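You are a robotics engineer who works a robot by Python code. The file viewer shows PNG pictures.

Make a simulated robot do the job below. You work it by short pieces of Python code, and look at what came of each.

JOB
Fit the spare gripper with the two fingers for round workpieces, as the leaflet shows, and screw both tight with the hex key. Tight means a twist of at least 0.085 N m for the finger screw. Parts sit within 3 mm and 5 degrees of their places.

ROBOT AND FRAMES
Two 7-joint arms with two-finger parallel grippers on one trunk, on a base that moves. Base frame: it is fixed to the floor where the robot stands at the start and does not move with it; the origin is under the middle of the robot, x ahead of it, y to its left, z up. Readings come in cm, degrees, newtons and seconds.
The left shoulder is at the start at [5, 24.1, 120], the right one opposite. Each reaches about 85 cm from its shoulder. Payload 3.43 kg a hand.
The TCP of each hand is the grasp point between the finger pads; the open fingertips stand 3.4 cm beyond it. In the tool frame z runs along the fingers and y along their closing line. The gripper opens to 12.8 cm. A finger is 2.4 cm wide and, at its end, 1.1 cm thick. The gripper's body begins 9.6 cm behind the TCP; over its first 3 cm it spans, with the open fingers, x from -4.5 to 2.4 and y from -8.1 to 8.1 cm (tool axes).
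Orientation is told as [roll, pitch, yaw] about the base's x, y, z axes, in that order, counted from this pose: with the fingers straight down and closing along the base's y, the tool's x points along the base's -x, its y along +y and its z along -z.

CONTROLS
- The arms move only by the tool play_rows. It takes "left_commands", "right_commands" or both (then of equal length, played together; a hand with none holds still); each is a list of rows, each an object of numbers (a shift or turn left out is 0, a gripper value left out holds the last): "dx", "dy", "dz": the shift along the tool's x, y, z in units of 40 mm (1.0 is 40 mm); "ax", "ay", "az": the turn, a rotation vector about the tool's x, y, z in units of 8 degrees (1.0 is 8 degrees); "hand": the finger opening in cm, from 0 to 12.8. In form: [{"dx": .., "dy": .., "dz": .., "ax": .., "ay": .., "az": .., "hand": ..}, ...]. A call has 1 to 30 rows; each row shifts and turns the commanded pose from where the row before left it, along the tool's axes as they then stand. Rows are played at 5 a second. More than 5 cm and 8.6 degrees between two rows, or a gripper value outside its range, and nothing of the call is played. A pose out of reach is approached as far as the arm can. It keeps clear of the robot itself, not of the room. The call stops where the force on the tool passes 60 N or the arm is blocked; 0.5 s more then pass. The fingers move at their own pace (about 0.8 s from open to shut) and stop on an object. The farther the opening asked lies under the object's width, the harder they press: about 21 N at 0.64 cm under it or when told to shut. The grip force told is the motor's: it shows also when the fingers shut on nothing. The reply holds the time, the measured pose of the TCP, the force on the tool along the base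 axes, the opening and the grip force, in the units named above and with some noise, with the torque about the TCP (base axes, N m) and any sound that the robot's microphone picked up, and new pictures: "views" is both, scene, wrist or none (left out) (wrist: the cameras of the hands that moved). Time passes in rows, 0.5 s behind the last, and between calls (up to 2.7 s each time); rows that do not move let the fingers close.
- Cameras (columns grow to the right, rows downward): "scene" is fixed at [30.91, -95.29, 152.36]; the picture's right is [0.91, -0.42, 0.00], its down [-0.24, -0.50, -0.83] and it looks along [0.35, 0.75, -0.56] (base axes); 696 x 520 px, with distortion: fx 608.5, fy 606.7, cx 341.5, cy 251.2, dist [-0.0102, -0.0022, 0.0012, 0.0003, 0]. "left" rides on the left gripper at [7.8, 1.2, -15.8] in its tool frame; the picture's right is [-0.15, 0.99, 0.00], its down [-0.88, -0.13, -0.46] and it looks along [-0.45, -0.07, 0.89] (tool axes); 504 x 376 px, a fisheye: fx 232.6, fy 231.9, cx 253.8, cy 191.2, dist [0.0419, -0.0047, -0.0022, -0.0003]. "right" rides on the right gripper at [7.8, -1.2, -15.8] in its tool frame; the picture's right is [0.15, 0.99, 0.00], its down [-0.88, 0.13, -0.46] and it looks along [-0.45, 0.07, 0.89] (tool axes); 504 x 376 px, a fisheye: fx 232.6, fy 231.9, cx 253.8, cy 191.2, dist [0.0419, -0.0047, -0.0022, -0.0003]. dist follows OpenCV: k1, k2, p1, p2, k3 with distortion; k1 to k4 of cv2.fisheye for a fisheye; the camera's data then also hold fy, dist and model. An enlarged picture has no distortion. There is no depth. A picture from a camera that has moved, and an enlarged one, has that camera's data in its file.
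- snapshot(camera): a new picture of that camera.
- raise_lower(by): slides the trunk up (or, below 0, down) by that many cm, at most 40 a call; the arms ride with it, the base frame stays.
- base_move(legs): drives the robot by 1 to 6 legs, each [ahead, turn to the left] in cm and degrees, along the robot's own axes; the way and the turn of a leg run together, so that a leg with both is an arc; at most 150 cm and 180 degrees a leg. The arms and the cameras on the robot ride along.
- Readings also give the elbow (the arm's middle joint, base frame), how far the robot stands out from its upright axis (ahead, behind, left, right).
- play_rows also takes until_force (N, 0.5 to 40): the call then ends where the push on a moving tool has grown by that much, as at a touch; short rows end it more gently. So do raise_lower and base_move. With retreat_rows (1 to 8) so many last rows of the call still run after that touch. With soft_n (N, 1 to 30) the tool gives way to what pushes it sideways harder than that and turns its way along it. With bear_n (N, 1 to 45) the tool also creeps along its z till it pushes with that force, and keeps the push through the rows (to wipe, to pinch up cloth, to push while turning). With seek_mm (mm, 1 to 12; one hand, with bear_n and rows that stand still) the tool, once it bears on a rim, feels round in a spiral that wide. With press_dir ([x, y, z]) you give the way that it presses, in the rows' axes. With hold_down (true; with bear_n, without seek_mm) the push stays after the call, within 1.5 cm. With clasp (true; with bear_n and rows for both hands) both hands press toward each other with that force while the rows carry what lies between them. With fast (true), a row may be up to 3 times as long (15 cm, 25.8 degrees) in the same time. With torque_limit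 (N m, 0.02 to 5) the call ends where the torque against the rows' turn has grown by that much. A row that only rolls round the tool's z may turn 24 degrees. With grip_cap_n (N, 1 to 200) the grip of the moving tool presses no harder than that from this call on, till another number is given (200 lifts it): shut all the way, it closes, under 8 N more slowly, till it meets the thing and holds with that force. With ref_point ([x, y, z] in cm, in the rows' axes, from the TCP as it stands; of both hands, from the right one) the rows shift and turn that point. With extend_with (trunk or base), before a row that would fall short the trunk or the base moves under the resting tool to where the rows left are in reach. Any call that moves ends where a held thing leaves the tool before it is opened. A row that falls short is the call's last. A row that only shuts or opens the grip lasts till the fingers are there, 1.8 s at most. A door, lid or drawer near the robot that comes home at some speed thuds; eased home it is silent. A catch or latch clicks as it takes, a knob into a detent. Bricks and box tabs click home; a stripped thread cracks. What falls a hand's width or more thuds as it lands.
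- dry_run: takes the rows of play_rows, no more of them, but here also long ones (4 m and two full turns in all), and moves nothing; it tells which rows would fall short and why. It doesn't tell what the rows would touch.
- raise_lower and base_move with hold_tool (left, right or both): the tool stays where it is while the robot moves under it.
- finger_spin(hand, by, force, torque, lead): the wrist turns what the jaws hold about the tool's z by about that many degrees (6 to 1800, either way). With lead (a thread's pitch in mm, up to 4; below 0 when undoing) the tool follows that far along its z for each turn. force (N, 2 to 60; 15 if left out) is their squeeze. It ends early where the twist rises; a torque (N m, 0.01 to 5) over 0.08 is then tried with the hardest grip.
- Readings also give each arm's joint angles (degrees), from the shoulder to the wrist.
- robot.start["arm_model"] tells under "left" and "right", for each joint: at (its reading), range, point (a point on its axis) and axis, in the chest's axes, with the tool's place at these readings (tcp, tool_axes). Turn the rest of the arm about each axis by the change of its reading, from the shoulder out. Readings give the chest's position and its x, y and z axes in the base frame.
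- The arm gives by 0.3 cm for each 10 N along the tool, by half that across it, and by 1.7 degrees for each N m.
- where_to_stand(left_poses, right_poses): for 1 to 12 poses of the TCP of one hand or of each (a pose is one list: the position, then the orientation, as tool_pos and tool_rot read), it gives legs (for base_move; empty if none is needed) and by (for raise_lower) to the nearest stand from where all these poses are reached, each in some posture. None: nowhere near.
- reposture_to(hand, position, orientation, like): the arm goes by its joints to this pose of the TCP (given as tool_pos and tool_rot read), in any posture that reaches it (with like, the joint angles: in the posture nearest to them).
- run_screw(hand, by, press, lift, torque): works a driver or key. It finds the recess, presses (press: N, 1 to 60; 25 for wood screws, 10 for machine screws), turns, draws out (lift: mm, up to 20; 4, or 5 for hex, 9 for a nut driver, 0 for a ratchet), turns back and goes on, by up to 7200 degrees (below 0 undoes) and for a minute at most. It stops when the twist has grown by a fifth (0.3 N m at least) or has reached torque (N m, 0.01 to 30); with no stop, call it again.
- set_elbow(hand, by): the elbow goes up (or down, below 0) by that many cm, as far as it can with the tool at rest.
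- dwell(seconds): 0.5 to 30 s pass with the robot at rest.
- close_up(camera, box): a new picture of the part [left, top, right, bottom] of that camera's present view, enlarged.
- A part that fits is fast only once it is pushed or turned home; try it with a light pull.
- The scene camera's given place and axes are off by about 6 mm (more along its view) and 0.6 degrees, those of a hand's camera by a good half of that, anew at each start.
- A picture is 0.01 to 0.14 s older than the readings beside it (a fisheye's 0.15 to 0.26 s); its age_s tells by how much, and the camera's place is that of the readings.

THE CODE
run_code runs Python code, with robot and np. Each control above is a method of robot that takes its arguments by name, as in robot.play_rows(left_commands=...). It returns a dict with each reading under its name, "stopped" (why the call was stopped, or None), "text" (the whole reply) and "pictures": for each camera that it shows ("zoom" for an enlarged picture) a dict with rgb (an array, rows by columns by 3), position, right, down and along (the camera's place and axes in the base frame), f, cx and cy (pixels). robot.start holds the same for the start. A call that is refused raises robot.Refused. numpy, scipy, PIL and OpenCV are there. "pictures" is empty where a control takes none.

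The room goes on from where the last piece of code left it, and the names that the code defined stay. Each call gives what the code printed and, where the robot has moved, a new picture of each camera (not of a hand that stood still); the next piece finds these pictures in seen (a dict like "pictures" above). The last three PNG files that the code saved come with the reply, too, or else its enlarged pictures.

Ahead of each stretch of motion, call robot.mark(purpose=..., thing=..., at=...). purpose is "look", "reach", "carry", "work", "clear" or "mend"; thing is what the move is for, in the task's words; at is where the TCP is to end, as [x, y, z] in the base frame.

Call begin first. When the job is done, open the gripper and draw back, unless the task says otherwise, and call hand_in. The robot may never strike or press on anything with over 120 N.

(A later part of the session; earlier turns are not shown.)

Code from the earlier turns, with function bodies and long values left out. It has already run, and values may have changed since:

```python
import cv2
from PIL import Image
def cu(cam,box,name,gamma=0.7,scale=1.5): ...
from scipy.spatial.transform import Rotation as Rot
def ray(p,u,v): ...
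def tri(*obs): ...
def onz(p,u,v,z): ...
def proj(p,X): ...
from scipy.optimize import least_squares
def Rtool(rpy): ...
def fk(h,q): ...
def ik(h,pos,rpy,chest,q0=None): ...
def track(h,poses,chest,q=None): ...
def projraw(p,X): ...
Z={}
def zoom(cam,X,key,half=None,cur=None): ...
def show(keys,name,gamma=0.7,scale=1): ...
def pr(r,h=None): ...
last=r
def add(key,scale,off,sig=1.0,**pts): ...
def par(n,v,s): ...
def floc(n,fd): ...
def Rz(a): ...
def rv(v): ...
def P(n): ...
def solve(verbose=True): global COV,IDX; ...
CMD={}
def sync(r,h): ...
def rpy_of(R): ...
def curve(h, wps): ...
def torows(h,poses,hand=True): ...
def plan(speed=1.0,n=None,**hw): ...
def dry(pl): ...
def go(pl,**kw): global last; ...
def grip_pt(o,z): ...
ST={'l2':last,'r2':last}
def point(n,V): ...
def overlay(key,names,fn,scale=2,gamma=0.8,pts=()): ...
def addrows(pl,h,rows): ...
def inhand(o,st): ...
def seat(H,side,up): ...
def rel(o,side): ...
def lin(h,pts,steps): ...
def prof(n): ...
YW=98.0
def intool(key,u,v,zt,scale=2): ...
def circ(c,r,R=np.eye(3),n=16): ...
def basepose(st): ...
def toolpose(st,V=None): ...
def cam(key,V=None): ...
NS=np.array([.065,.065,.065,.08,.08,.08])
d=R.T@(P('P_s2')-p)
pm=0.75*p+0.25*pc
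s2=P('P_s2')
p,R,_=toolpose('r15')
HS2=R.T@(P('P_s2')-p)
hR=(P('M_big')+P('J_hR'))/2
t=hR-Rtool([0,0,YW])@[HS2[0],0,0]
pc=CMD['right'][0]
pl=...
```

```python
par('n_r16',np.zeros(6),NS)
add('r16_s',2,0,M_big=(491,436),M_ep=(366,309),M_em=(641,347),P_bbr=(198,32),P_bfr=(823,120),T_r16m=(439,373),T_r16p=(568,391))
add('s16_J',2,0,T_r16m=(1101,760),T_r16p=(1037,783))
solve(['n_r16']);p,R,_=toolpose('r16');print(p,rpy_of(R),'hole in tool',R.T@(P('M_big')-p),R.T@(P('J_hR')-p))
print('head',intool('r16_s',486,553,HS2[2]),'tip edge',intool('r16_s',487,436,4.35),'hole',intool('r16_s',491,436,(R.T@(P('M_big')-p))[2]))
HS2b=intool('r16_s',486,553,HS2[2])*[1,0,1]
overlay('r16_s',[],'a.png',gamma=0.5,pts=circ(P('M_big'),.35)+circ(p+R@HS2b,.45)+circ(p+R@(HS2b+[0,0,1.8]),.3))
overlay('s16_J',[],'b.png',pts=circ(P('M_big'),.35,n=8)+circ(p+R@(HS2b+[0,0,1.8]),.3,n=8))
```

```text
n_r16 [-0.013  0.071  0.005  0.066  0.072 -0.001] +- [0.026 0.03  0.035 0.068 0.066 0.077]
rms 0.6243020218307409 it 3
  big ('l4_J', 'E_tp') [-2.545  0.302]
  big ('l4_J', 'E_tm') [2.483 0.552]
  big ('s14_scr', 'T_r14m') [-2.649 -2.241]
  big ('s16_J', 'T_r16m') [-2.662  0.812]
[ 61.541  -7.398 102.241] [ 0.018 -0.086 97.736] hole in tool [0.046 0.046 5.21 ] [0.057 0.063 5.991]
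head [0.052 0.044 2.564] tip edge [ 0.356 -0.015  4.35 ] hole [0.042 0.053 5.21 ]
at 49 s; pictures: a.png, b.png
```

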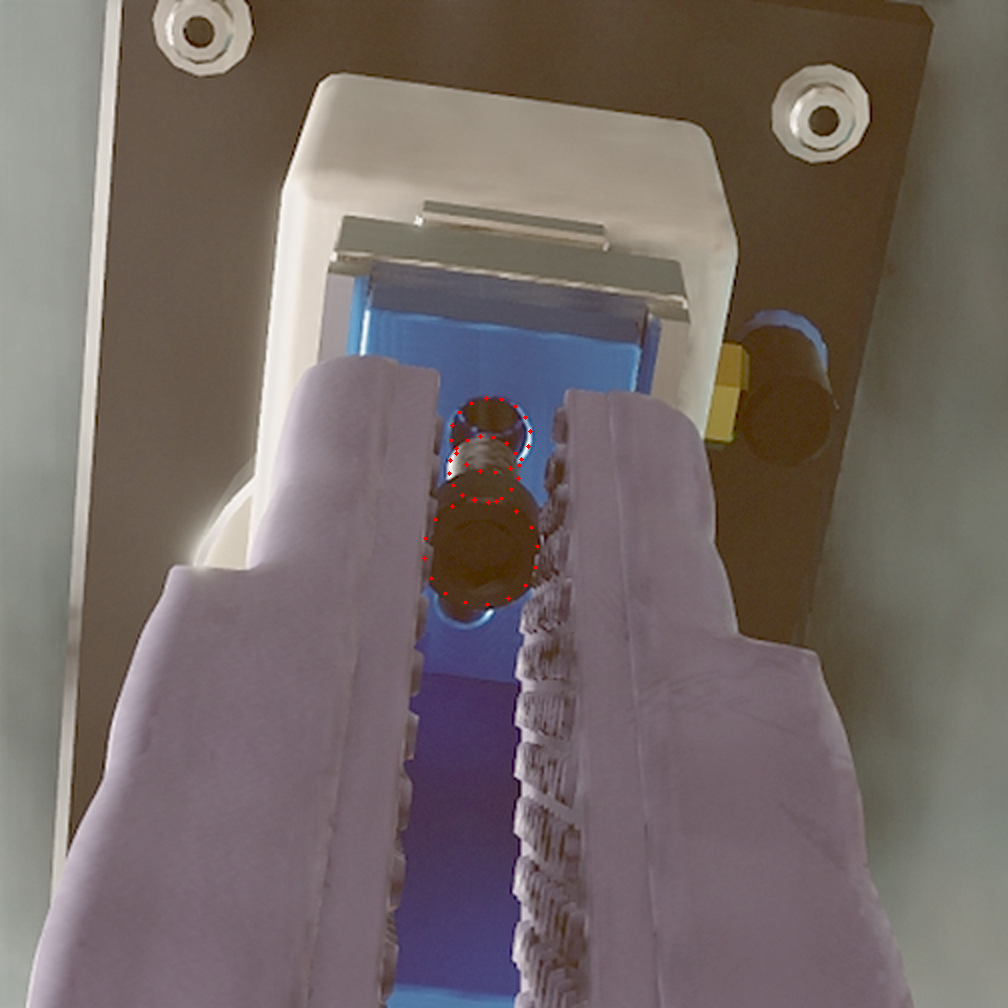

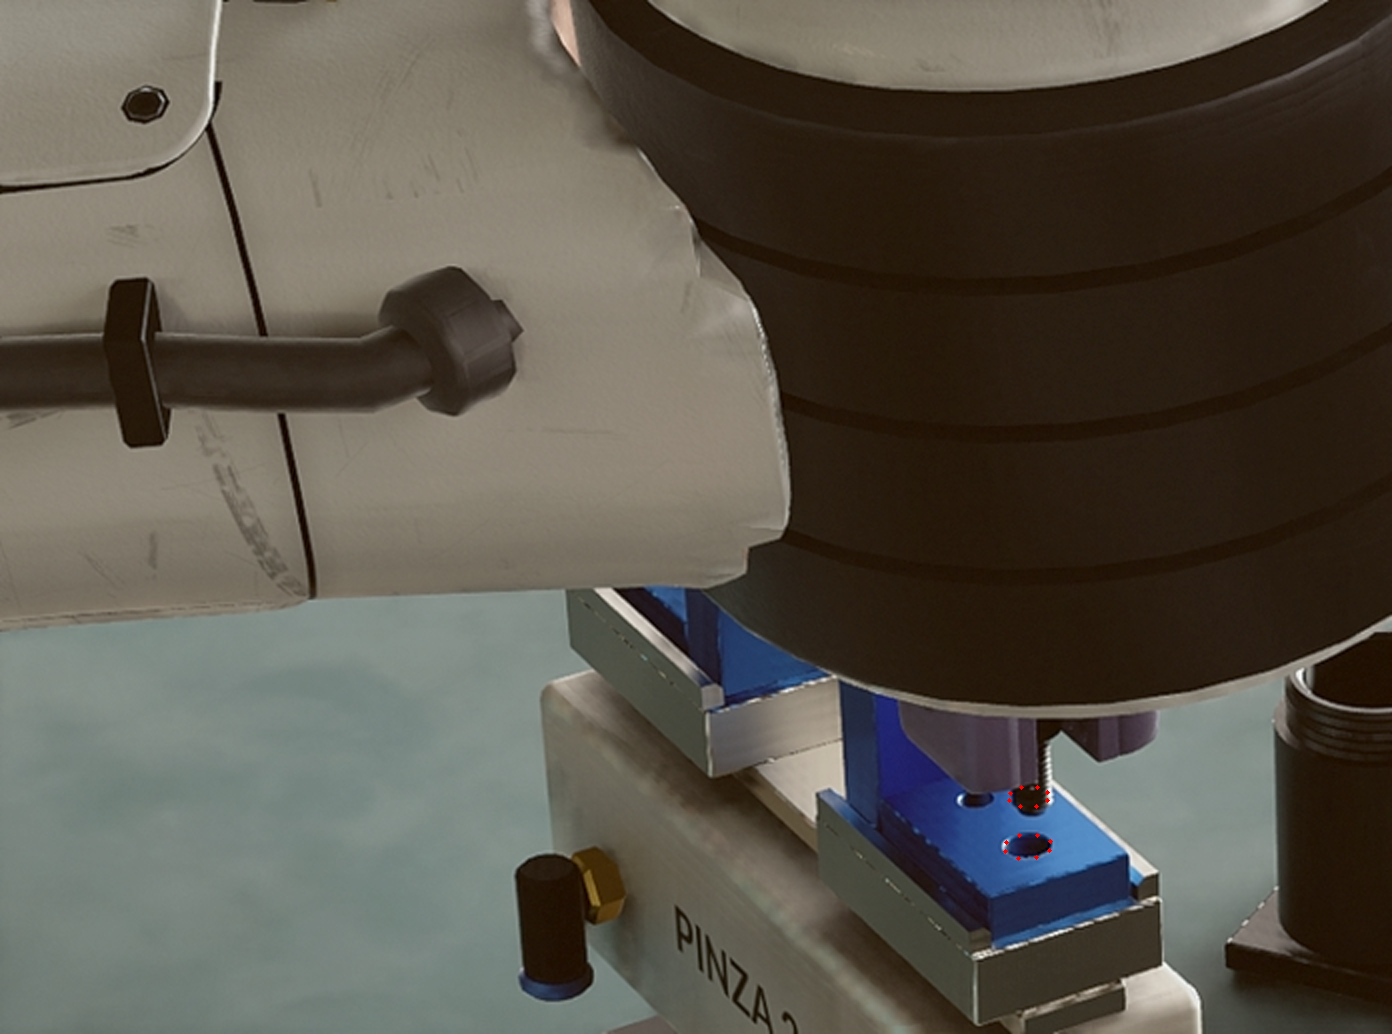

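```python
p,R,_=toolpose('r16');CMD['right']=[p,R,0];e=rpy_of(R)
q=p+R@[-0.01,0.06,0.45]
pl=lin('right',[[*q,*e],[*(q-[0,0,1.5]),*e]],[2,9])
r=go(pl,until_force=3);ST['r17']=ST['l17']=last
zoom('right',hR+[0,0.5,1],'r17_s',half=46)
show('r17_s','a.png',scale=2,gamma=0.6)
```

```text
right cmd [ 61.48   -7.395 100.291] [ 0.018 -0.086 97.736]
right pos [61.35, -7.44, 100.77] rot [-0.1, 0.1, 97.8] F [0.6, -0.2, 0.7] T [-0.04, 0.01, -0.03] w 0.85 g 20.8 q [92.0, 25.8, -84.9, 101.1, 93.0, -95.5, -22.2] el [52.23, -35.52, 121.32]
t 51.7 stopped stopped in row 11 (right hand): the force on the tool changed by as much as was asked; the commanded pose now lies on the row's line, as far along as the tool got chest [18.31, -0.02, 120.12] [18.4, -0.09, -0.1]
["right joints allow a turn about the tool's z of: [190.0, -150.0]", "stopped in row 11 (right hand): the force on the tool changed by as much as was asked; the commanded pose now lies on the row's line, as far along as the tool got"]
at 52 s; pictures: scene, right, a.png
```

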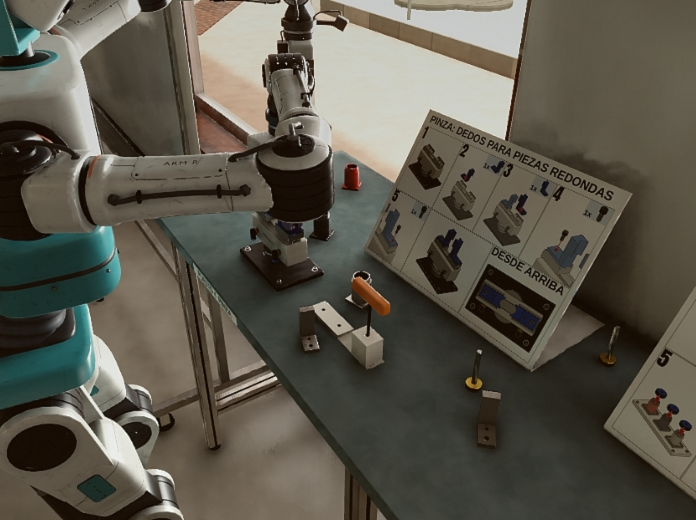

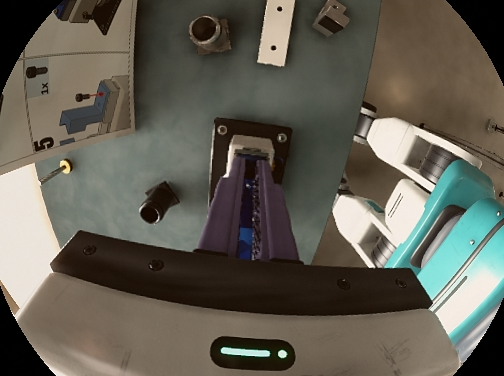

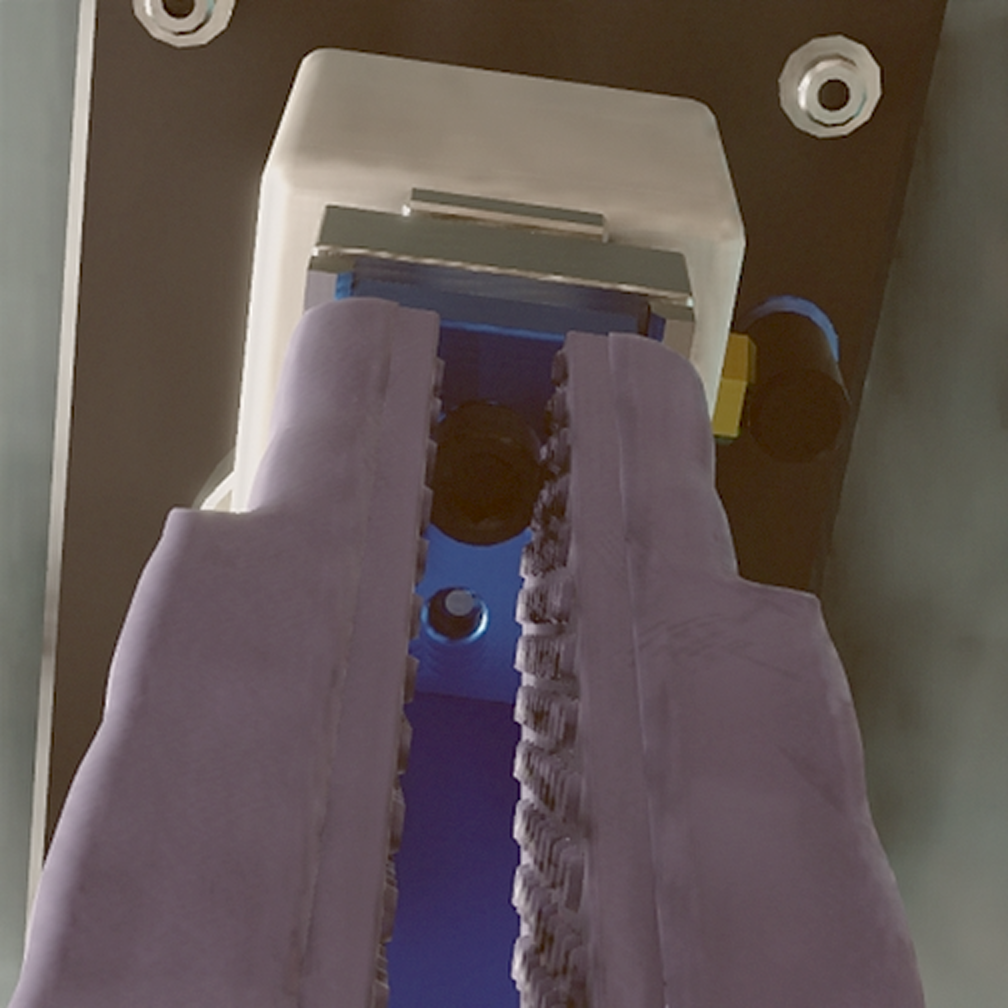

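```python
par('n_r17',np.zeros(6),NS)
add('r17_s',2,0,M_small=(457,614),P_bbr=(180,2),P_bfr=(833,94),T_r17m=(439,313),T_r17p=(568,332))
solve(['P_kmm','P_kpp','P_kpm','P_kmp']);p,R,_=toolpose('r17');print(p,rpy_of(R),R.T@(P('J_hR')-p))
def plane(key,a,b,s=2):
    c=cam(key);o,d1=ray(c,(a[0]+.5)/s-.5,(a[1]+.5)/s-.5);_,d2=ray(c,(b[0]+.5)/s-.5,(b[1]+.5)/s-.5);n=np.cross(d1,d2);n/=np.linalg.norm(n);return n,n@o
n1,d1=plane('s_key',(705.5,450),(684.5,800));n2,d2=plane('r1_key',(514.5,532),(612,380))
for z in (86.3,90.5,98): print(np.linalg.solve([n1,n2,[0,0,1]],[d1,d2,z]))
KH=(P('P_kmm')+P('P_kpp')+P('P_kpm')+P('P_kmp'))/4;print('hole',KH)
rays=[];vis=[]
for key,ok in (('s_key',lambda u,v:True),('r1_key',lambda u,v:u>150),('r14_key',lambda u,v:True),('r14_scr',lambda u,v:True)):
    im=Z[key]['rgb'].astype(float);m=((im[...,0]-im[...,2])/(im[...,0]+im[...,2]+10)>0.33)&(im[...,0]>45)
    m=cv2.morphologyEx(m.astype(np.uint8),cv2.MORPH_OPEN,np.ones((7,7)));cs,_=cv2.findContours(m,cv2.RETR_EXTERNAL,cv2.CHAIN_APPROX_NONE);c=max(cs,key=cv2.contourArea)[::12,0]
    H,W=m.shape;v_=Z[key]['rgb'].copy();cm=cam(key)
    for u_,vv in c:
        if 3<u_<W-4 and 3<vv<H-4 and ok(u_,vv): rays.append(ray(cm,u_,vv));cv2.circle(v_,(int(u_),int(vv)),1,(0,255,0),-1)
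    vis.append(v_[:504,:504])
Image.fromarray(np.hstack(vis[:3])).save('a.png')
O=np.array([r[0] for r in rays]);D=np.array([r[1] for r in rays])
def fkey(x):
    c=x[:3];Rk=Rot.from_euler('xyz',x[3:6],degrees=True).as_matrix();hb=x[6:9]-x[9]
    o=(O-c)@Rk;d=D@Rk;t=-(o*d).sum(1)[:,None]+np.linspace(-5,5,401)
    q=np.abs(o[:,None]+t[...,None]*d[:,None])-hb;s=(np.linalg.norm(np.maximum(q,0),axis=2)+np.minimum(q.max(2),0)).min(1)-x[9]
    a,b=c-1.5*Rk[:,2],c-7.5*Rk[:,2]
    return np.r_[s,3*(n1@a-d1),3*(n1@b-d1),3*(n2@a-d2),3*(n2@b-d2)]
s=least_squares(fkey,[64.3,-32.4,98,0,0,98,4,.8,1,.4],loss='soft_l1',f_scale=0.05);KEY=s.x;print(KEY,np.sqrt((s.fun**2).mean()),s.fun[-4:]/3)
```

```text
P_kpm [ 62.175 -30.51   90.517] +- [0.029 0.035 0.07 ]
P_kmm [ 62.707 -34.428  90.537] +- [0.033 0.039 0.072]
P_kmp [ 65.826 -34.002  90.544] +- [0.032 0.04  0.07 ]
P_kpp [ 65.268 -30.075  90.592] +- [0.046 0.044 0.102]
rms 0.6226812833671478 it 2
  big ('l4_J', 'E_tp') [-2.547  0.303]
  big ('l4_J', 'E_tm') [2.476 0.552]
  big ('s14_scr', 'T_r14m') [-2.628 -2.244]
  big ('s16_J', 'T_r16m') [-2.672  0.832]
[ 61.449  -7.377 100.722] [-0.103  0.081 97.786] [ 0.075 -0.012  4.473]
[ 64.047 -32.262  86.3  ]
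[ 64.089 -32.337  90.5  ]
[ 64.163 -32.47   98.   ]
hole [ 63.994 -32.254  90.547]
[ 64.193 -32.478  98.179   0.665  -1.174  98.019   3.969   0.792   0.966   0.5  ] 0.024098590081431753 [-0.021  0.005  0.007 -0.   ]
at 52 s; pictures: a.png
```

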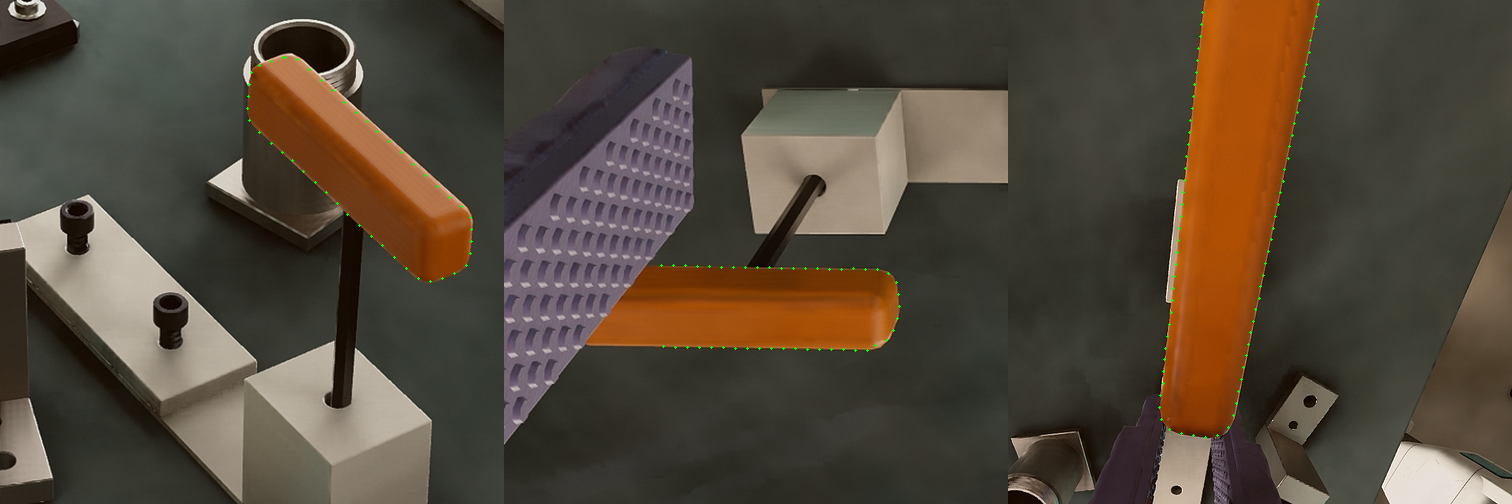

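```python
p,R,_=toolpose('r17');CMD['right']=[p,R,3.4]
ek=[0.5,-1.12,98.0];Rk=Rtool(ek);gk=KEY[:3]-0.5*Rk[:,2]
pl=plan(speed=0.9,right=[[*(p+[0,0,2.5]),0,0,YW],[62.5,-15,106,0,0,YW],[63.8,-28.5,105.5,*ek],[*(gk-3*Rk[:,2]),*ek],[*gk,*ek]])
print(pl['right'][2])
pl['right'][0].insert(0,{'hand':3.4})
robot.mark(purpose='reach',thing='hex key',at=[float(v) for v in gk])
r=go(pl);ST['r18']=ST['l18']=last
zoom('right',KEY[:3],'r18_key',half=75);zoom('left',P('J_pL')+[0,-4,2],'l18_J',half=45);zoom('scene',[64.2,-32.4,94],'s18_key')
overlay('r18_key',['P_kmm','P_kmp','P_kpm','P_kpp','G_big','G_small'],'a.png');show('s18_key','b.png',scale=2);show('l18_J','c.png',scale=2)
```

```text
[[ 61.449  -7.377 102.09   -0.039   0.031  97.919   3.4  ]
 [ 61.595  -8.363 104.396   0.      0.     98.      3.4  ]
 [ 62.049 -11.54  105.544   0.      0.     98.      3.4  ]
 [ 62.488 -14.896 105.999   0.      0.     98.      3.4  ]
 [ 62.849 -18.297 105.975   0.073  -0.164  98.      3.4  ]
 [ 63.169 -21.702 105.895   0.235  -0.526  98.      3.4  ]
 [ 63.476 -25.106 105.749   0.407  -0.913  98.      3.4  ]
 [ 63.8   -28.501 105.5     0.5    -1.12   98.      3.4  ]
 [ 64.109 -31.398 103.817   0.5    -1.12   98.      3.4  ]
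 [ 64.233 -32.541 101.659   0.5    -1.12   98.      3.4  ]
 [ 64.226 -32.53   99.986   0.5    -1.12   98.      3.4  ]
 [ 64.209 -32.503  99.038   0.5    -1.12   98.      3.4  ]
 [ 64.199 -32.487  98.679   0.5    -1.12   98.      3.4  ]]
right cmd [ 64.199 -32.487  98.679] [ 0.5  -1.12 98.  ]
right pos [64.19, -32.47, 98.53] rot [0.6, -1.2, 97.9] F [0.0, -0.4, 0.4] T [0.0, 0.01, 0.0] w 3.4 g 0.0 q [87.2, 60.9, -82.7, 100.2, 90.8, -94.9, -58.5] el [40.23, -50.14, 119.16]
t 55.3 stopped None chest [18.28, 0.03, 120.22] [18.4, -0.09, -0.1]
["right joints allow a turn about the tool's z of: [230.0, -110.0]"]
P_kmm [605.5 223.8]
P_kmp [410.9 195.9]
P_kpm [565.1 445.6]
P_kpp [385.6 424.3]
G_big [755.1 585.9]
G_small [715.3 642.7]
at 55 s; pictures: scene, right, a.png, b.png, c.png
```

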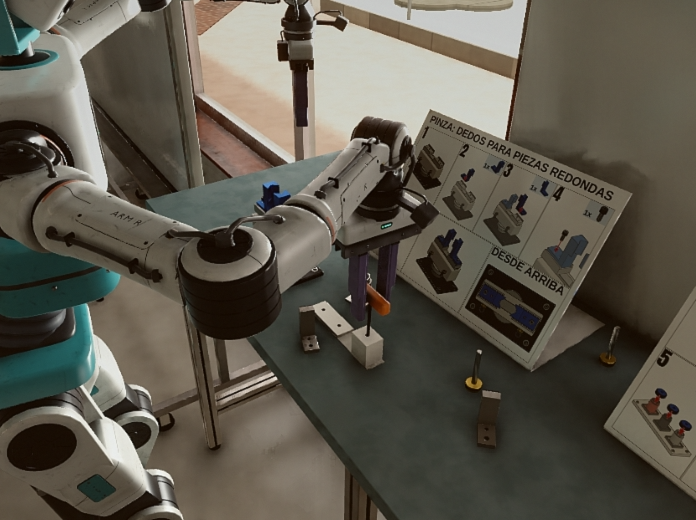

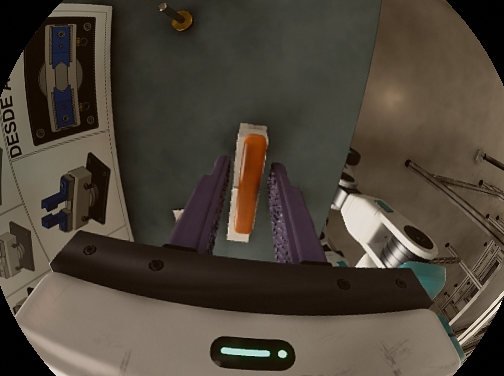

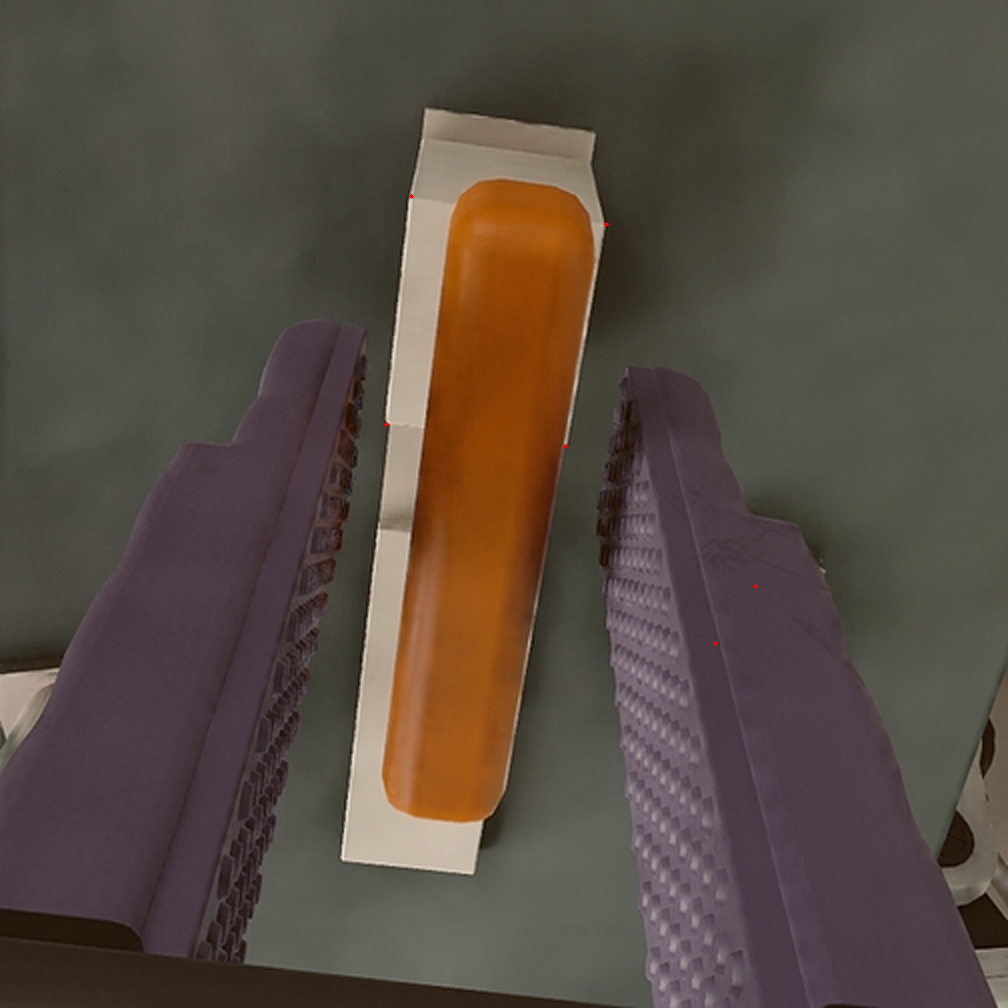

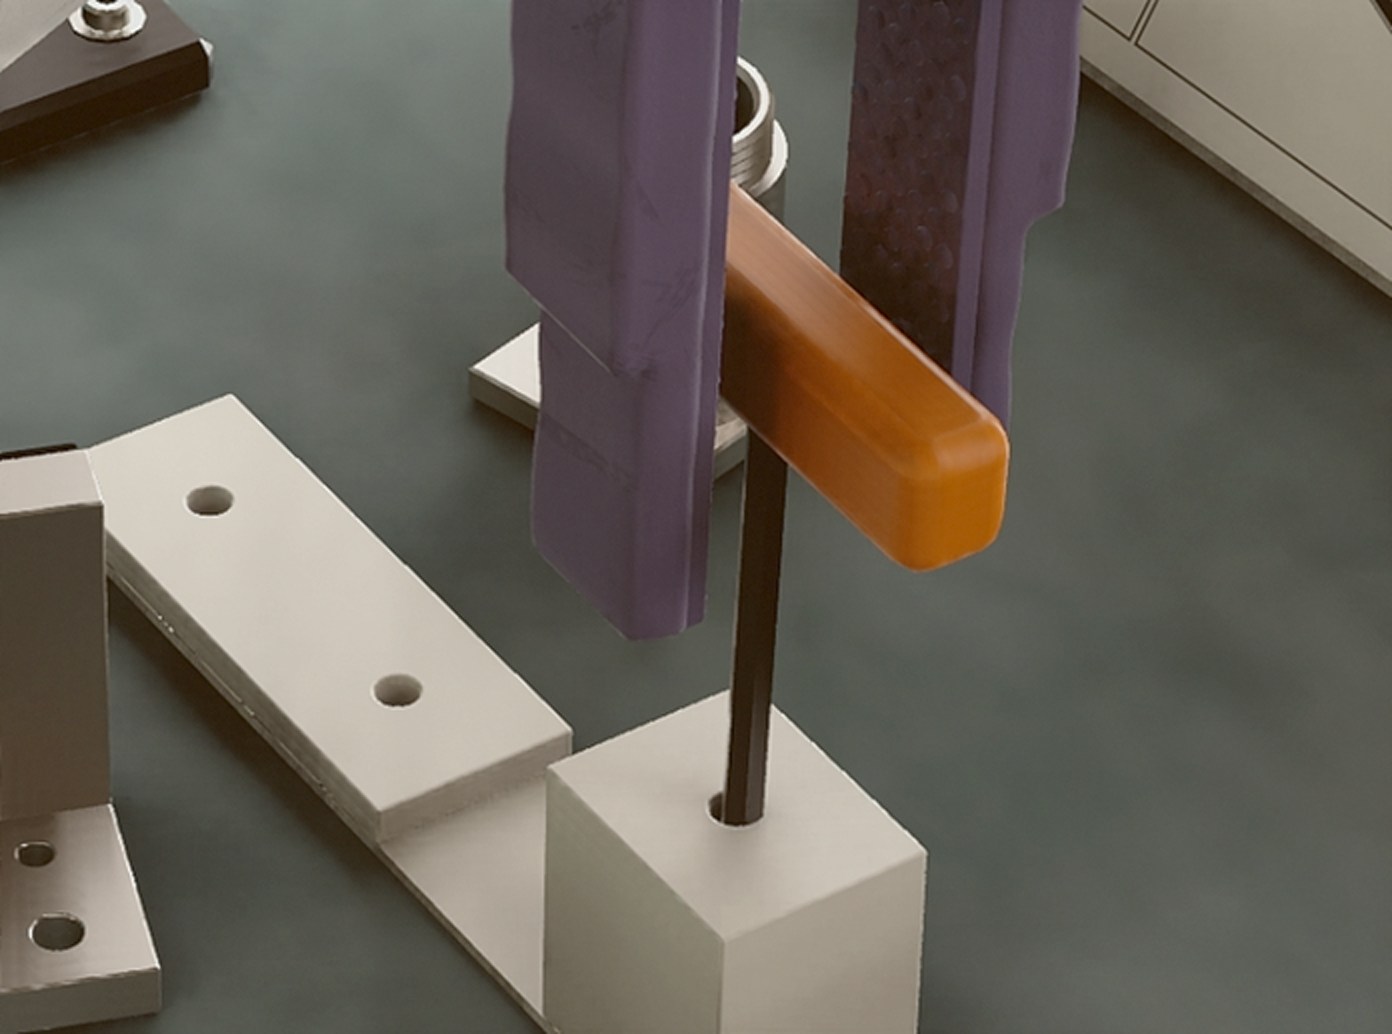

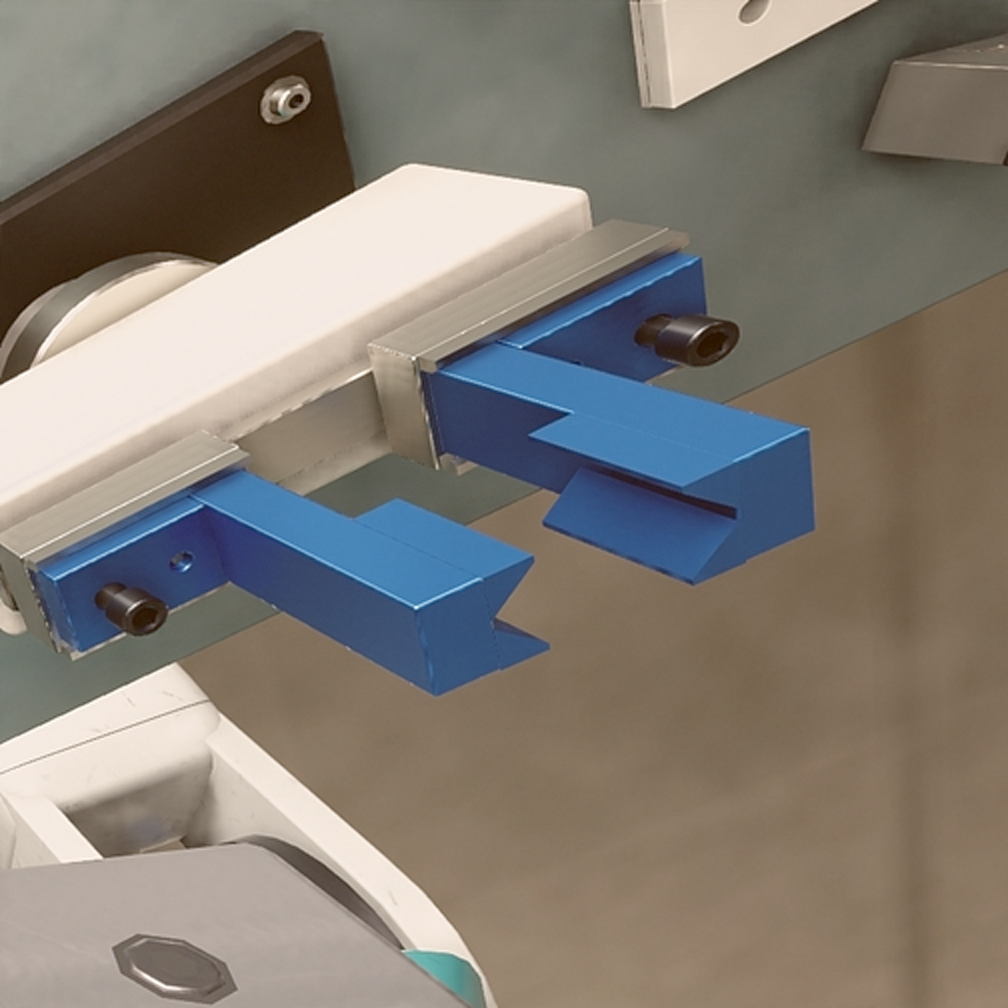

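```python
par('n_r18',np.zeros(6),NS);par('n_l18',np.zeros(6),NS)
add('r18_key',2,0,P_kmm=(605,225),P_kmp=(411,196),P_kpp=(387,423),P_hpp=(341,860),P_hpm=(474,874),T_r18m=(366,329),T_r18p=(629,367))
add('s18_key',2,0,T_r18p=(703,623))
add('l18_J',2,0,M_ep=(700,257),M_tp=(807,429),M_tm=(815,529),M_vp=(684,487),M_vm=(693,585),F_small=(181,561),F_tm=(415,607),F_tp=(435,696),F_vm=(533,556),F_vp=(550,647),P_bbr=(296,100))
solve(['n_r18'])
def contour_rays(key,ok=lambda u,v:True,step=12):
    im=Z[key]['rgb'].astype(float);m=((im[...,0]-im[...,2])/(im[...,0]+im[...,2]+10)>0.33)&(im[...,0]>30)
    m=cv2.morphologyEx(m.astype(np.uint8),cv2.MORPH_OPEN,np.ones((5,5)));cs,_=cv2.findContours(m,cv2.RETR_EXTERNAL,cv2.CHAIN_APPROX_NONE);c=max(cs,key=cv2.contourArea)[::step,0]
    H,W=m.shape;cm=cam(key)
    return [ray(cm,a,b) for a,b in c if 3<a<W-4 and 3<b<H-4 and ok(a,b)]
rays=contour_rays('s_key')+contour_rays('r1_key',lambda u,v:u>150)+contour_rays('r14_key')+contour_rays('r14_scr')+contour_rays('r18_key',step=5)
O=np.array([r[0] for r in rays]);D=np.array([r[1] for r in rays])
n1,d1=plane('s_key',(705.5,450),(684.5,800));n2,d2=plane('r1_key',(514.5,532),(612,380))
s=least_squares(fkey,KEY,loss='soft_l1',f_scale=0.05);KEY=s.x;print(KEY,np.sqrt((s.fun**2).mean()),s.fun[-4:]/3)
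p,R,_=toolpose('r18');print(p,rpy_of(R));kz=Rot.from_euler('xyz',KEY[3:6],degrees=True).as_matrix()[:,2]
print(R.T@(KEY[:3]-p),R.T@(KEY[:3]-11.5*kz-p))
for u_,v_,n in ((147,617,'J_hL'),(715,344,'J_hR')): print(onz(cam('l18_J'),u_/2-.25,v_/2-.25,98.1),P(n))
```

```text
n_r18 [ 0.034 -0.032  0.077  0.009  0.013  0.019] +- [0.032 0.035 0.038 0.07  0.075 0.071]
rms 0.6218417777913448 it 2
  big ('l4_J', 'E_tp') [-2.522  0.332]
  big ('l4_J', 'E_tm') [2.469 0.592]
  big ('s14_scr', 'T_r14m') [-2.649 -2.344]
  big ('s16_J', 'T_r16m') [-2.661  0.76 ]
[ 64.198 -32.478  98.158   0.738  -1.185  98.116   3.961   0.781   0.98    0.492] 0.023309699910661417 [-0.028  0.006  0.01  -0.002]
[ 64.183 -32.473  98.615] [ 0.605 -1.186 97.813]
[ 0.016 -0.019  0.457] [ 0.017  0.009 11.957]
[59.881  3.565 98.1  ] [59.908  3.616 96.239]
[61.45  -7.548 98.1  ] [61.478 -7.458 96.239]
at 55 s; pictures: none, as the robot has not moved
```

```python
p,R,_=toolpose('r18');CMD['right']=[p,R,0];KP=(p.copy(),R.copy());e=rpy_of(R);hL=P('J_hL')
pl=plan(speed=0.9,right=[[*(p+[0,0,3]),*e],[*(p+[0,0,6]),*e],[63.2,-22,113.5,0,0,YW],[61.2,-6,116.2,0,0,YW],[60.25,1.3,116.2,0,0,YW],[hL[0],hL[1],113.5,0,0,YW],[hL[0],hL[1],111.2,0,0,YW]])
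addrows(pl,'right',[{}])
pl['right'][0].insert(0,{'hand':0});pl['right'][0].insert(1,{})
print(pl['right'][2]);dry(pl)
```

```text
[[ 64.183 -32.473  99.974   0.605  -1.186  97.813   0.   ]
 [ 64.183 -32.473 102.692   0.605  -1.186  97.813   0.   ]
 [ 64.157 -32.175 106.05    0.578  -1.134  97.821   0.   ]
 [ 63.98  -30.185 108.767   0.413  -0.81   97.872   0.   ]
 [ 63.736 -27.512 110.843   0.221  -0.434  97.931   0.   ]
 [ 63.456 -24.553 112.485   0.061  -0.12   97.981   0.   ]
 [ 63.135 -21.395 113.686   0.      0.     98.      0.   ]
 [ 62.759 -18.137 114.576   0.      0.     98.      0.   ]
 [ 62.348 -14.842 115.292   0.      0.     98.      0.   ]
 [ 61.917 -11.514 115.823   0.      0.     98.      0.   ]
 [ 61.479  -8.16  116.137   0.      0.     98.      0.   ]
 [ 61.046  -4.791 116.2     0.      0.     98.      0.   ]
 [ 60.615  -1.42  116.2     0.      0.     98.      0.   ]
 [ 60.162   1.911 116.007   0.      0.     98.      0.   ]
 [ 59.929   3.477 114.142   0.      0.     98.      0.   ]
 [ 59.908   3.616 112.499   0.      0.     98.      0.   ]
 [ 59.908   3.616 111.557   0.      0.     98.      0.   ]
 [ 59.908   3.616 111.2     0.      0.     98.      0.   ]]
every row is in reach
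at 55 s; pictures: scene
```

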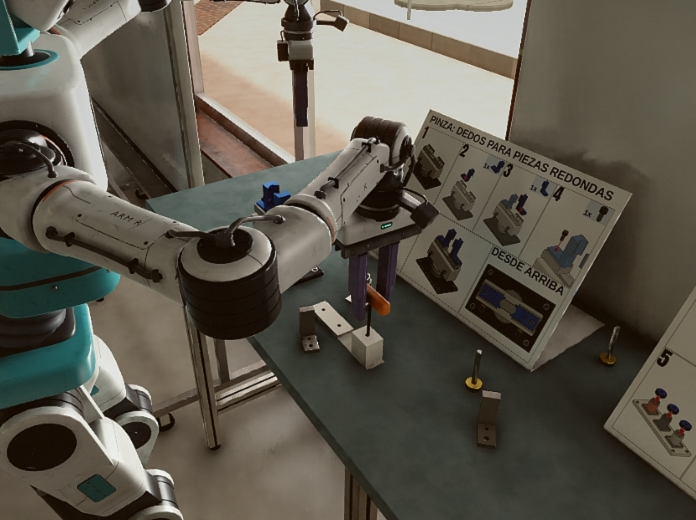

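```python
robot.mark(purpose='carry',thing='hex key',at=[float(hL[0]),float(hL[1]),110.8])
r=go(pl);ST['r19']=ST['l19']=last
zoom('right',hL+[0,-2,3],'r19_key',half=50);zoom('left',P('J_pL')+[0,-1,2],'l19_J',half=40);zoom('scene',P('J_pL')+[0,-2,4],'s19_J');zoom('right',hL+[0,0,14],'r19_h',half=75)
overlay('r19_key',['F_vm','F_vp','F_tm','F_tp','P_bbl','P_bfl','P_bbr','P_bfr','M_tm','M_tp'],'a.png');show('l19_J','b.png',scale=2);show('s19_J','c.png',scale=2)
```

```text
right cmd [ 59.908   3.616 111.2  ] [ 0.  0. 98.]
right pos [59.8, 3.51, 111.23] rot [0.3, -0.1, 98.2] F [-0.4, 0.7, -0.4] T [0.03, 0.0, 0.0] w 1.51 g 20.9 q [111.0, 6.0, -89.0, 83.6, 110.7, -95.3, -19.5] el [52.23, -25.17, 131.32]
t 60.2 stopped None chest [18.27, 0.03, 120.23] [18.4, -0.09, -0.1]
["right joints allow a turn about the tool's z of: [220.0, -150.0]"]
F_vm [377. 359.]
F_vp [592.3 392.7]
F_tm [354.5 541.9]
F_tp [562.  573.1]
P_bbl [228.3 530.4]
P_bfl [640.3 592.3]
P_bbr [ 309.5 -332.8]
P_bfr [ 795.1 -247. ]
M_tm [667.3 -58.2]
M_tp [432.1 -97.6]
at 60 s; pictures: scene, right, a.png, b.png, c.png
```

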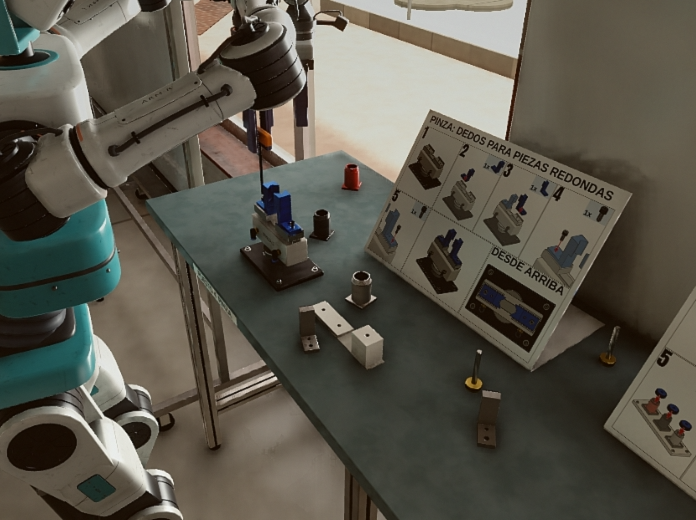

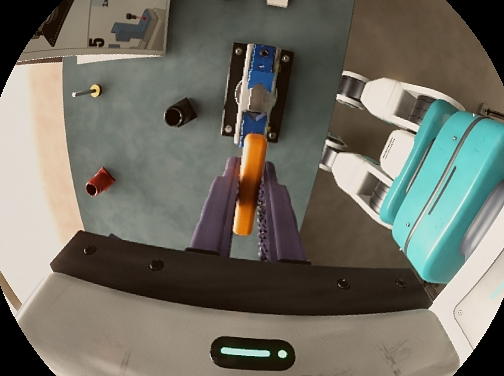

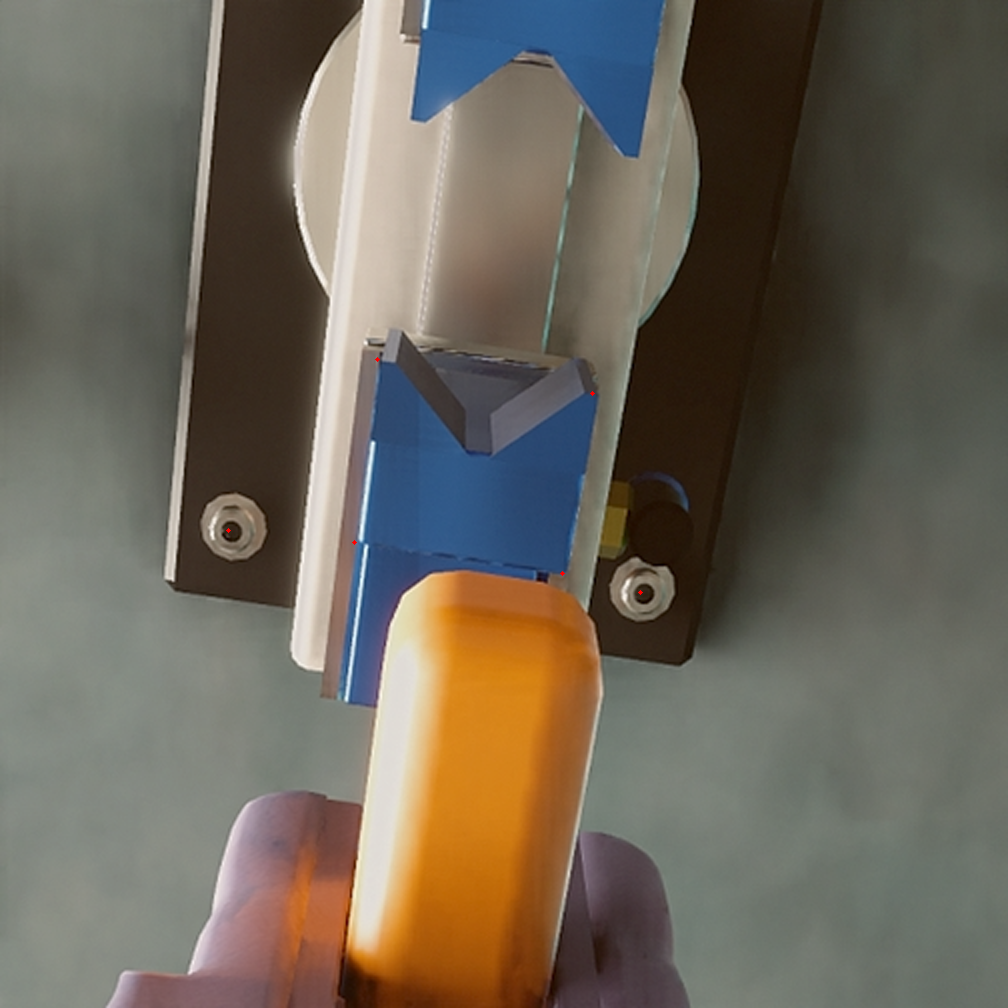

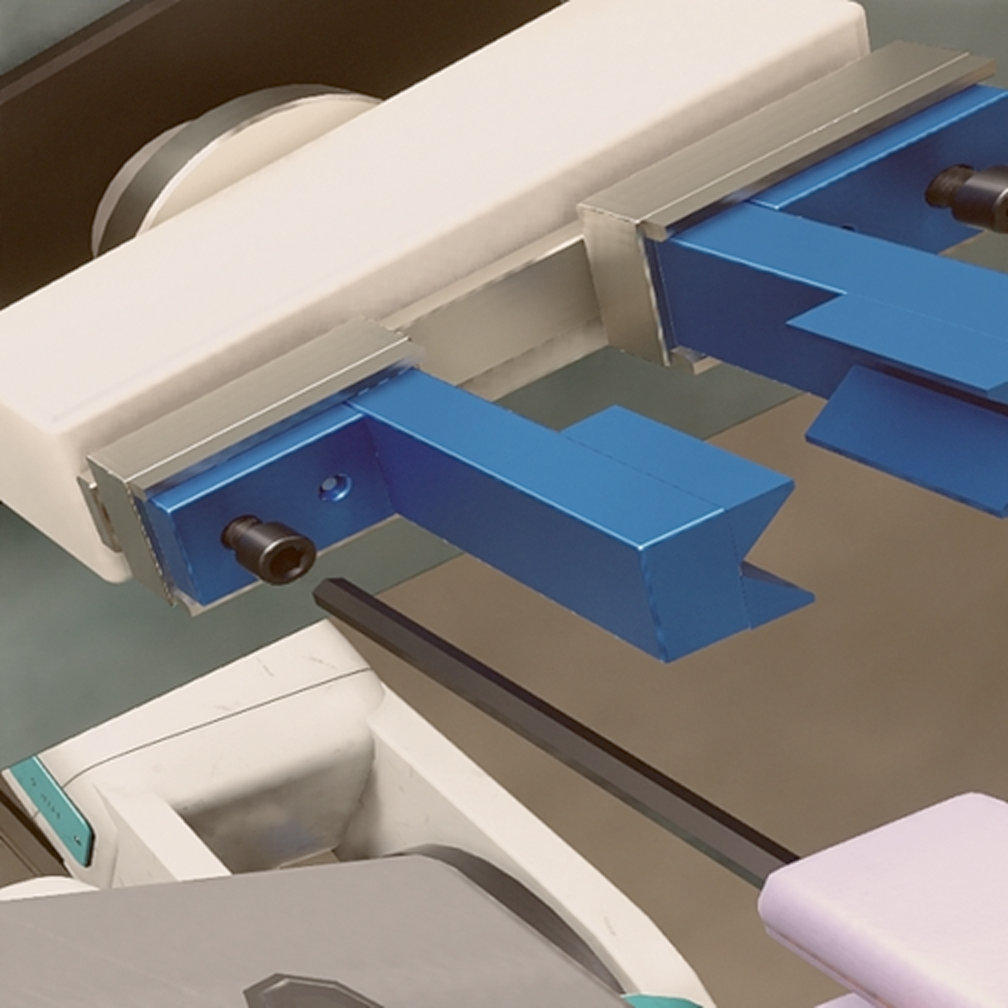

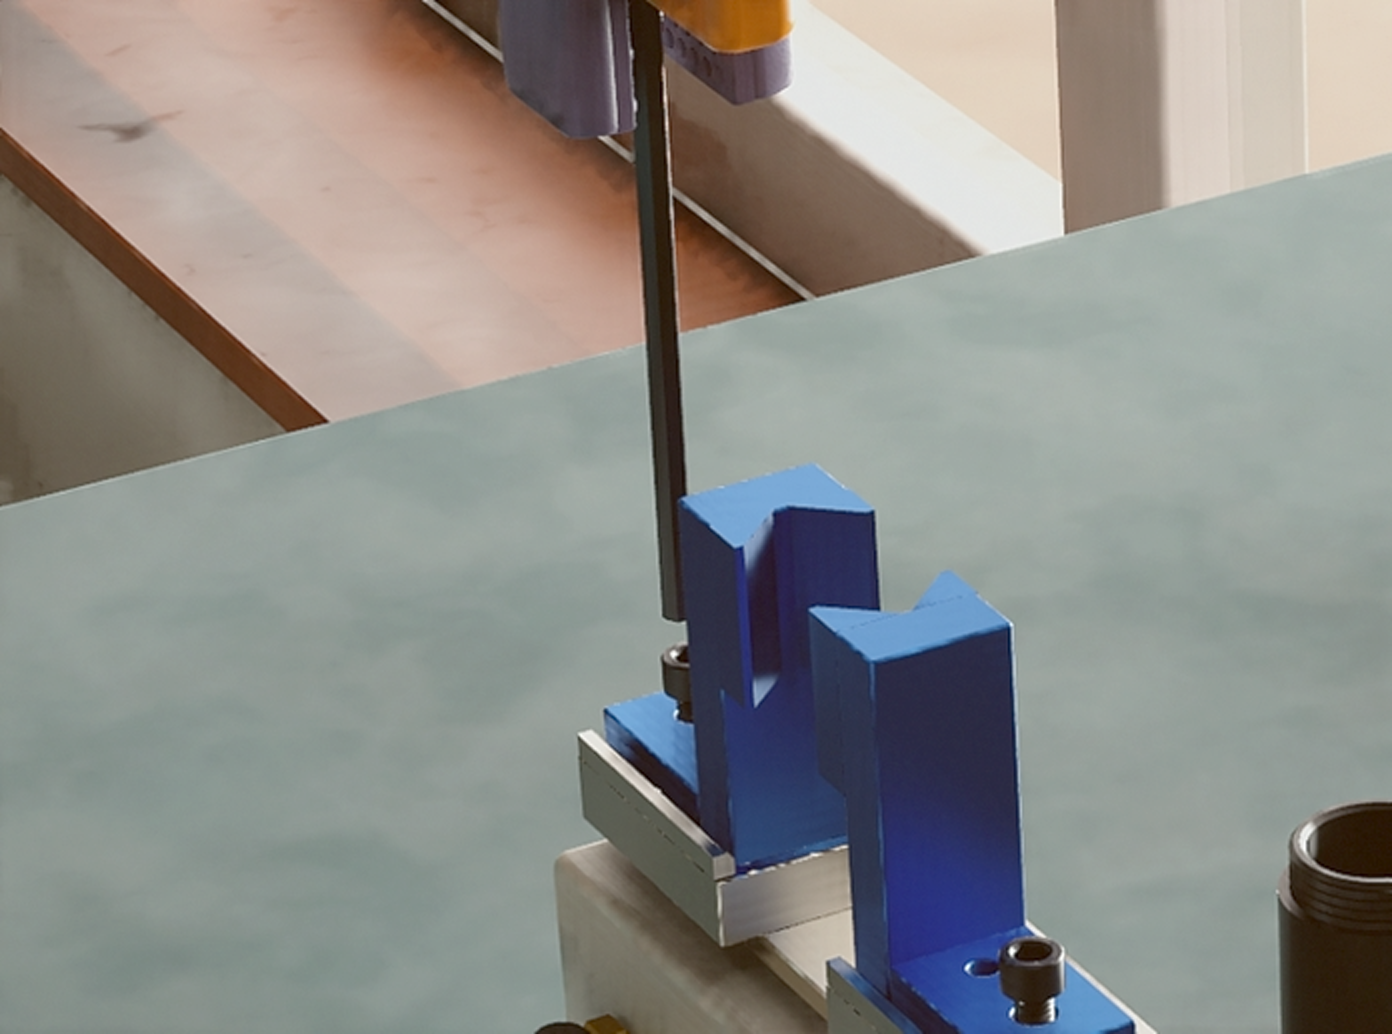

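```python
par('n_r19',np.zeros(6),NS);par('n_l19',np.zeros(6),NS)
add('r19_key',2,0,F_vm=(381,360),F_vp=(598,393),F_tm=(358,542),F_tp=(568,573),P_bbl=(231,532),P_bfl=(644,594),M_vp=(411,120),M_vm=(638,158))
add('l19_J',2,0,F_small=(335,488),F_tm=(641,548),F_tp=(666,663),F_vm=(795,479),F_vp=(816,602),F_em=(167,509),F_ep=(201,605),M_vp=(992,389),P_sL=(289,561))
add('s19_J',2,0,P_sL=(691,659),P_sR=(1032,954));add('l18_J',2,0,P_sR=(715,344),P_sL=(147,617))
solve(['n_r19','P_sL','P_sR']);print(P('J_hL'),P('J_hR'))
p,R,_=toolpose('r19');print(p,rpy_of(R))
tp=tri((cam('l19_J'),329/2-.25,594/2-.25),(cam('s19_J'),678.5/2-.25,613/2-.25));print(tp,R.T@(tp[0]-p))
m1,e1=plane('s19_J',(652.5,150),(671,480));m2,e2=plane('l19_J',(329,594),(781,874))
for z in (98.9,107): x=np.linalg.solve([m1,m2,[0,0,1]],[e1,e2,z]);print(x,R.T@(x-p))
```

```text
n_r19 [ 0.04   0.017 -0.016 -0.018 -0.027  0.005] +- [0.029 0.029 0.054 0.064 0.064 0.073]
P_sL [59.854  3.562 98.084] +- [0.032 0.033 0.069]
P_sR [61.454 -7.53  98.125] +- [0.033 0.041 0.068]
rms 0.6186727791685382 it 3
  big ('l4_J', 'E_tp') [-2.556  0.345]
  big ('l4_J', 'E_tm') [2.489 0.595]
  big ('s14_scr', 'T_r14m') [-2.657 -2.35 ]
  big ('s16_J', 'T_r16m') [-2.676  0.787]
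[59.906  3.618 96.239] [61.477 -7.456 96.239]
[ 59.867   3.537 111.263] [ 0.232 -0.073 98.25 ]
(array([59.682,  3.544, 98.974]), array([0.029, 0.029])) [-0.017  0.132 12.29 ]
[59.726  3.605 98.9  ] [-0.071  0.079 12.364]
[ 59.824   3.493 107.   ] [0.043 0.031 4.263]
at 60 s; pictures: none, as the robot has not moved
```

```python
TIP=np.array([-0.04,0.10,12.3]);CMD['right']=[p,R,0];Rv=Rtool([0,0,98.2])
t=np.array([59.87,3.58,98.65])-Rv@TIP
robot.mark(purpose='work',thing='first finger screw',at=[float(t[0]),float(t[1]),float(t[2]-1.4)])
pl=lin('right',[[*t,0,0,98.2]],[2]);r=go(pl);ST['r20']=ST['l20']=last
zoom('left',P('J_pL')+[0,-1,2],'l20_J',half=40);zoom('scene',P('J_pL')+[0,-2,4],'s20_J')
show(['l20_J','s20_J'],'a.png')
r=robot.run_screw(hand='right',by=2600,press=10,lift=5,torque=0.14);last=r;print(r['text']);ST['r21']=ST['l21']=last
zoom('left',P('J_pL')+[0,-1,2],'l21_J',half=40);zoom('scene',P('J_pL')+[0,-2,4],'s21_J')
show('l21_J','b.png',scale=2);show('s21_J','c.png',scale=2)
```

```text
right cmd [ 59.975   3.555 110.95 ] [ 0.   0.  98.2]
right pos [60.1, 3.6, 110.94] rot [-0.3, 0.1, 98.3] F [0.7, -0.2, -0.6] T [-0.03, 0.01, 0.02] w 1.51 g 20.8 q [110.9, 5.8, -89.3, 83.7, 110.1, -95.0, -19.4] el [52.41, -25.29, 131.08]
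t 60.8 stopped None chest [18.27, 0.04, 120.23] [18.4, -0.09, -0.1]
["right joints allow a turn about the tool's z of: [220.0, -150.0]"]
time: 116.9
left_tool_pos: [74.8, 21.59, 108.04]
left_tool_rot: [0.1, -0.3, 162.0]
left_contact_force: [-0.2, 0.6, -0.2]
left_wrist_torque: [-0.01, 0.03, 0.03]
left_width: 3.96
left_grasp_force: 0.0
left_joint angles: [115.5, 27.8, -114.5, 67.2, -64.6, 88.6, 16.3]
left_elbow: [49.2, 36.92, 131.5]
right_tool_pos: [59.64, 3.81, 109.9]
right_tool_rot: [0.5, -0.5, -69.2]
right_contact_force: [-1.5, -1.1, 6.4]
right_wrist_torque: [-0.07, 0.0, 0.0]
right_width: 1.51
right_grasp_force: 21.3
right_joint angles: [111.3, 6.0, -91.1, 85.4, 110.4, -92.8, 148.9]
right_elbow: [52.31, -25.43, 131.3]
trunk travel left (down, up): [-37.2, 2.9]
robot x, y, heading: [18.4, -0.09, -0.1]
stands out: [66.1, 28.0, 44.2, 30.6]
chest position: [18.23, 0.02, 120.17]
chest axes: [[1.0, 0.0, 0.0005], [0.0, 1.0, 0.0001], [-0.0005, -0.0001, 1.0]]
turned: 568.0
at 117 s; pictures: scene, right, a.png, b.png, c.png
```

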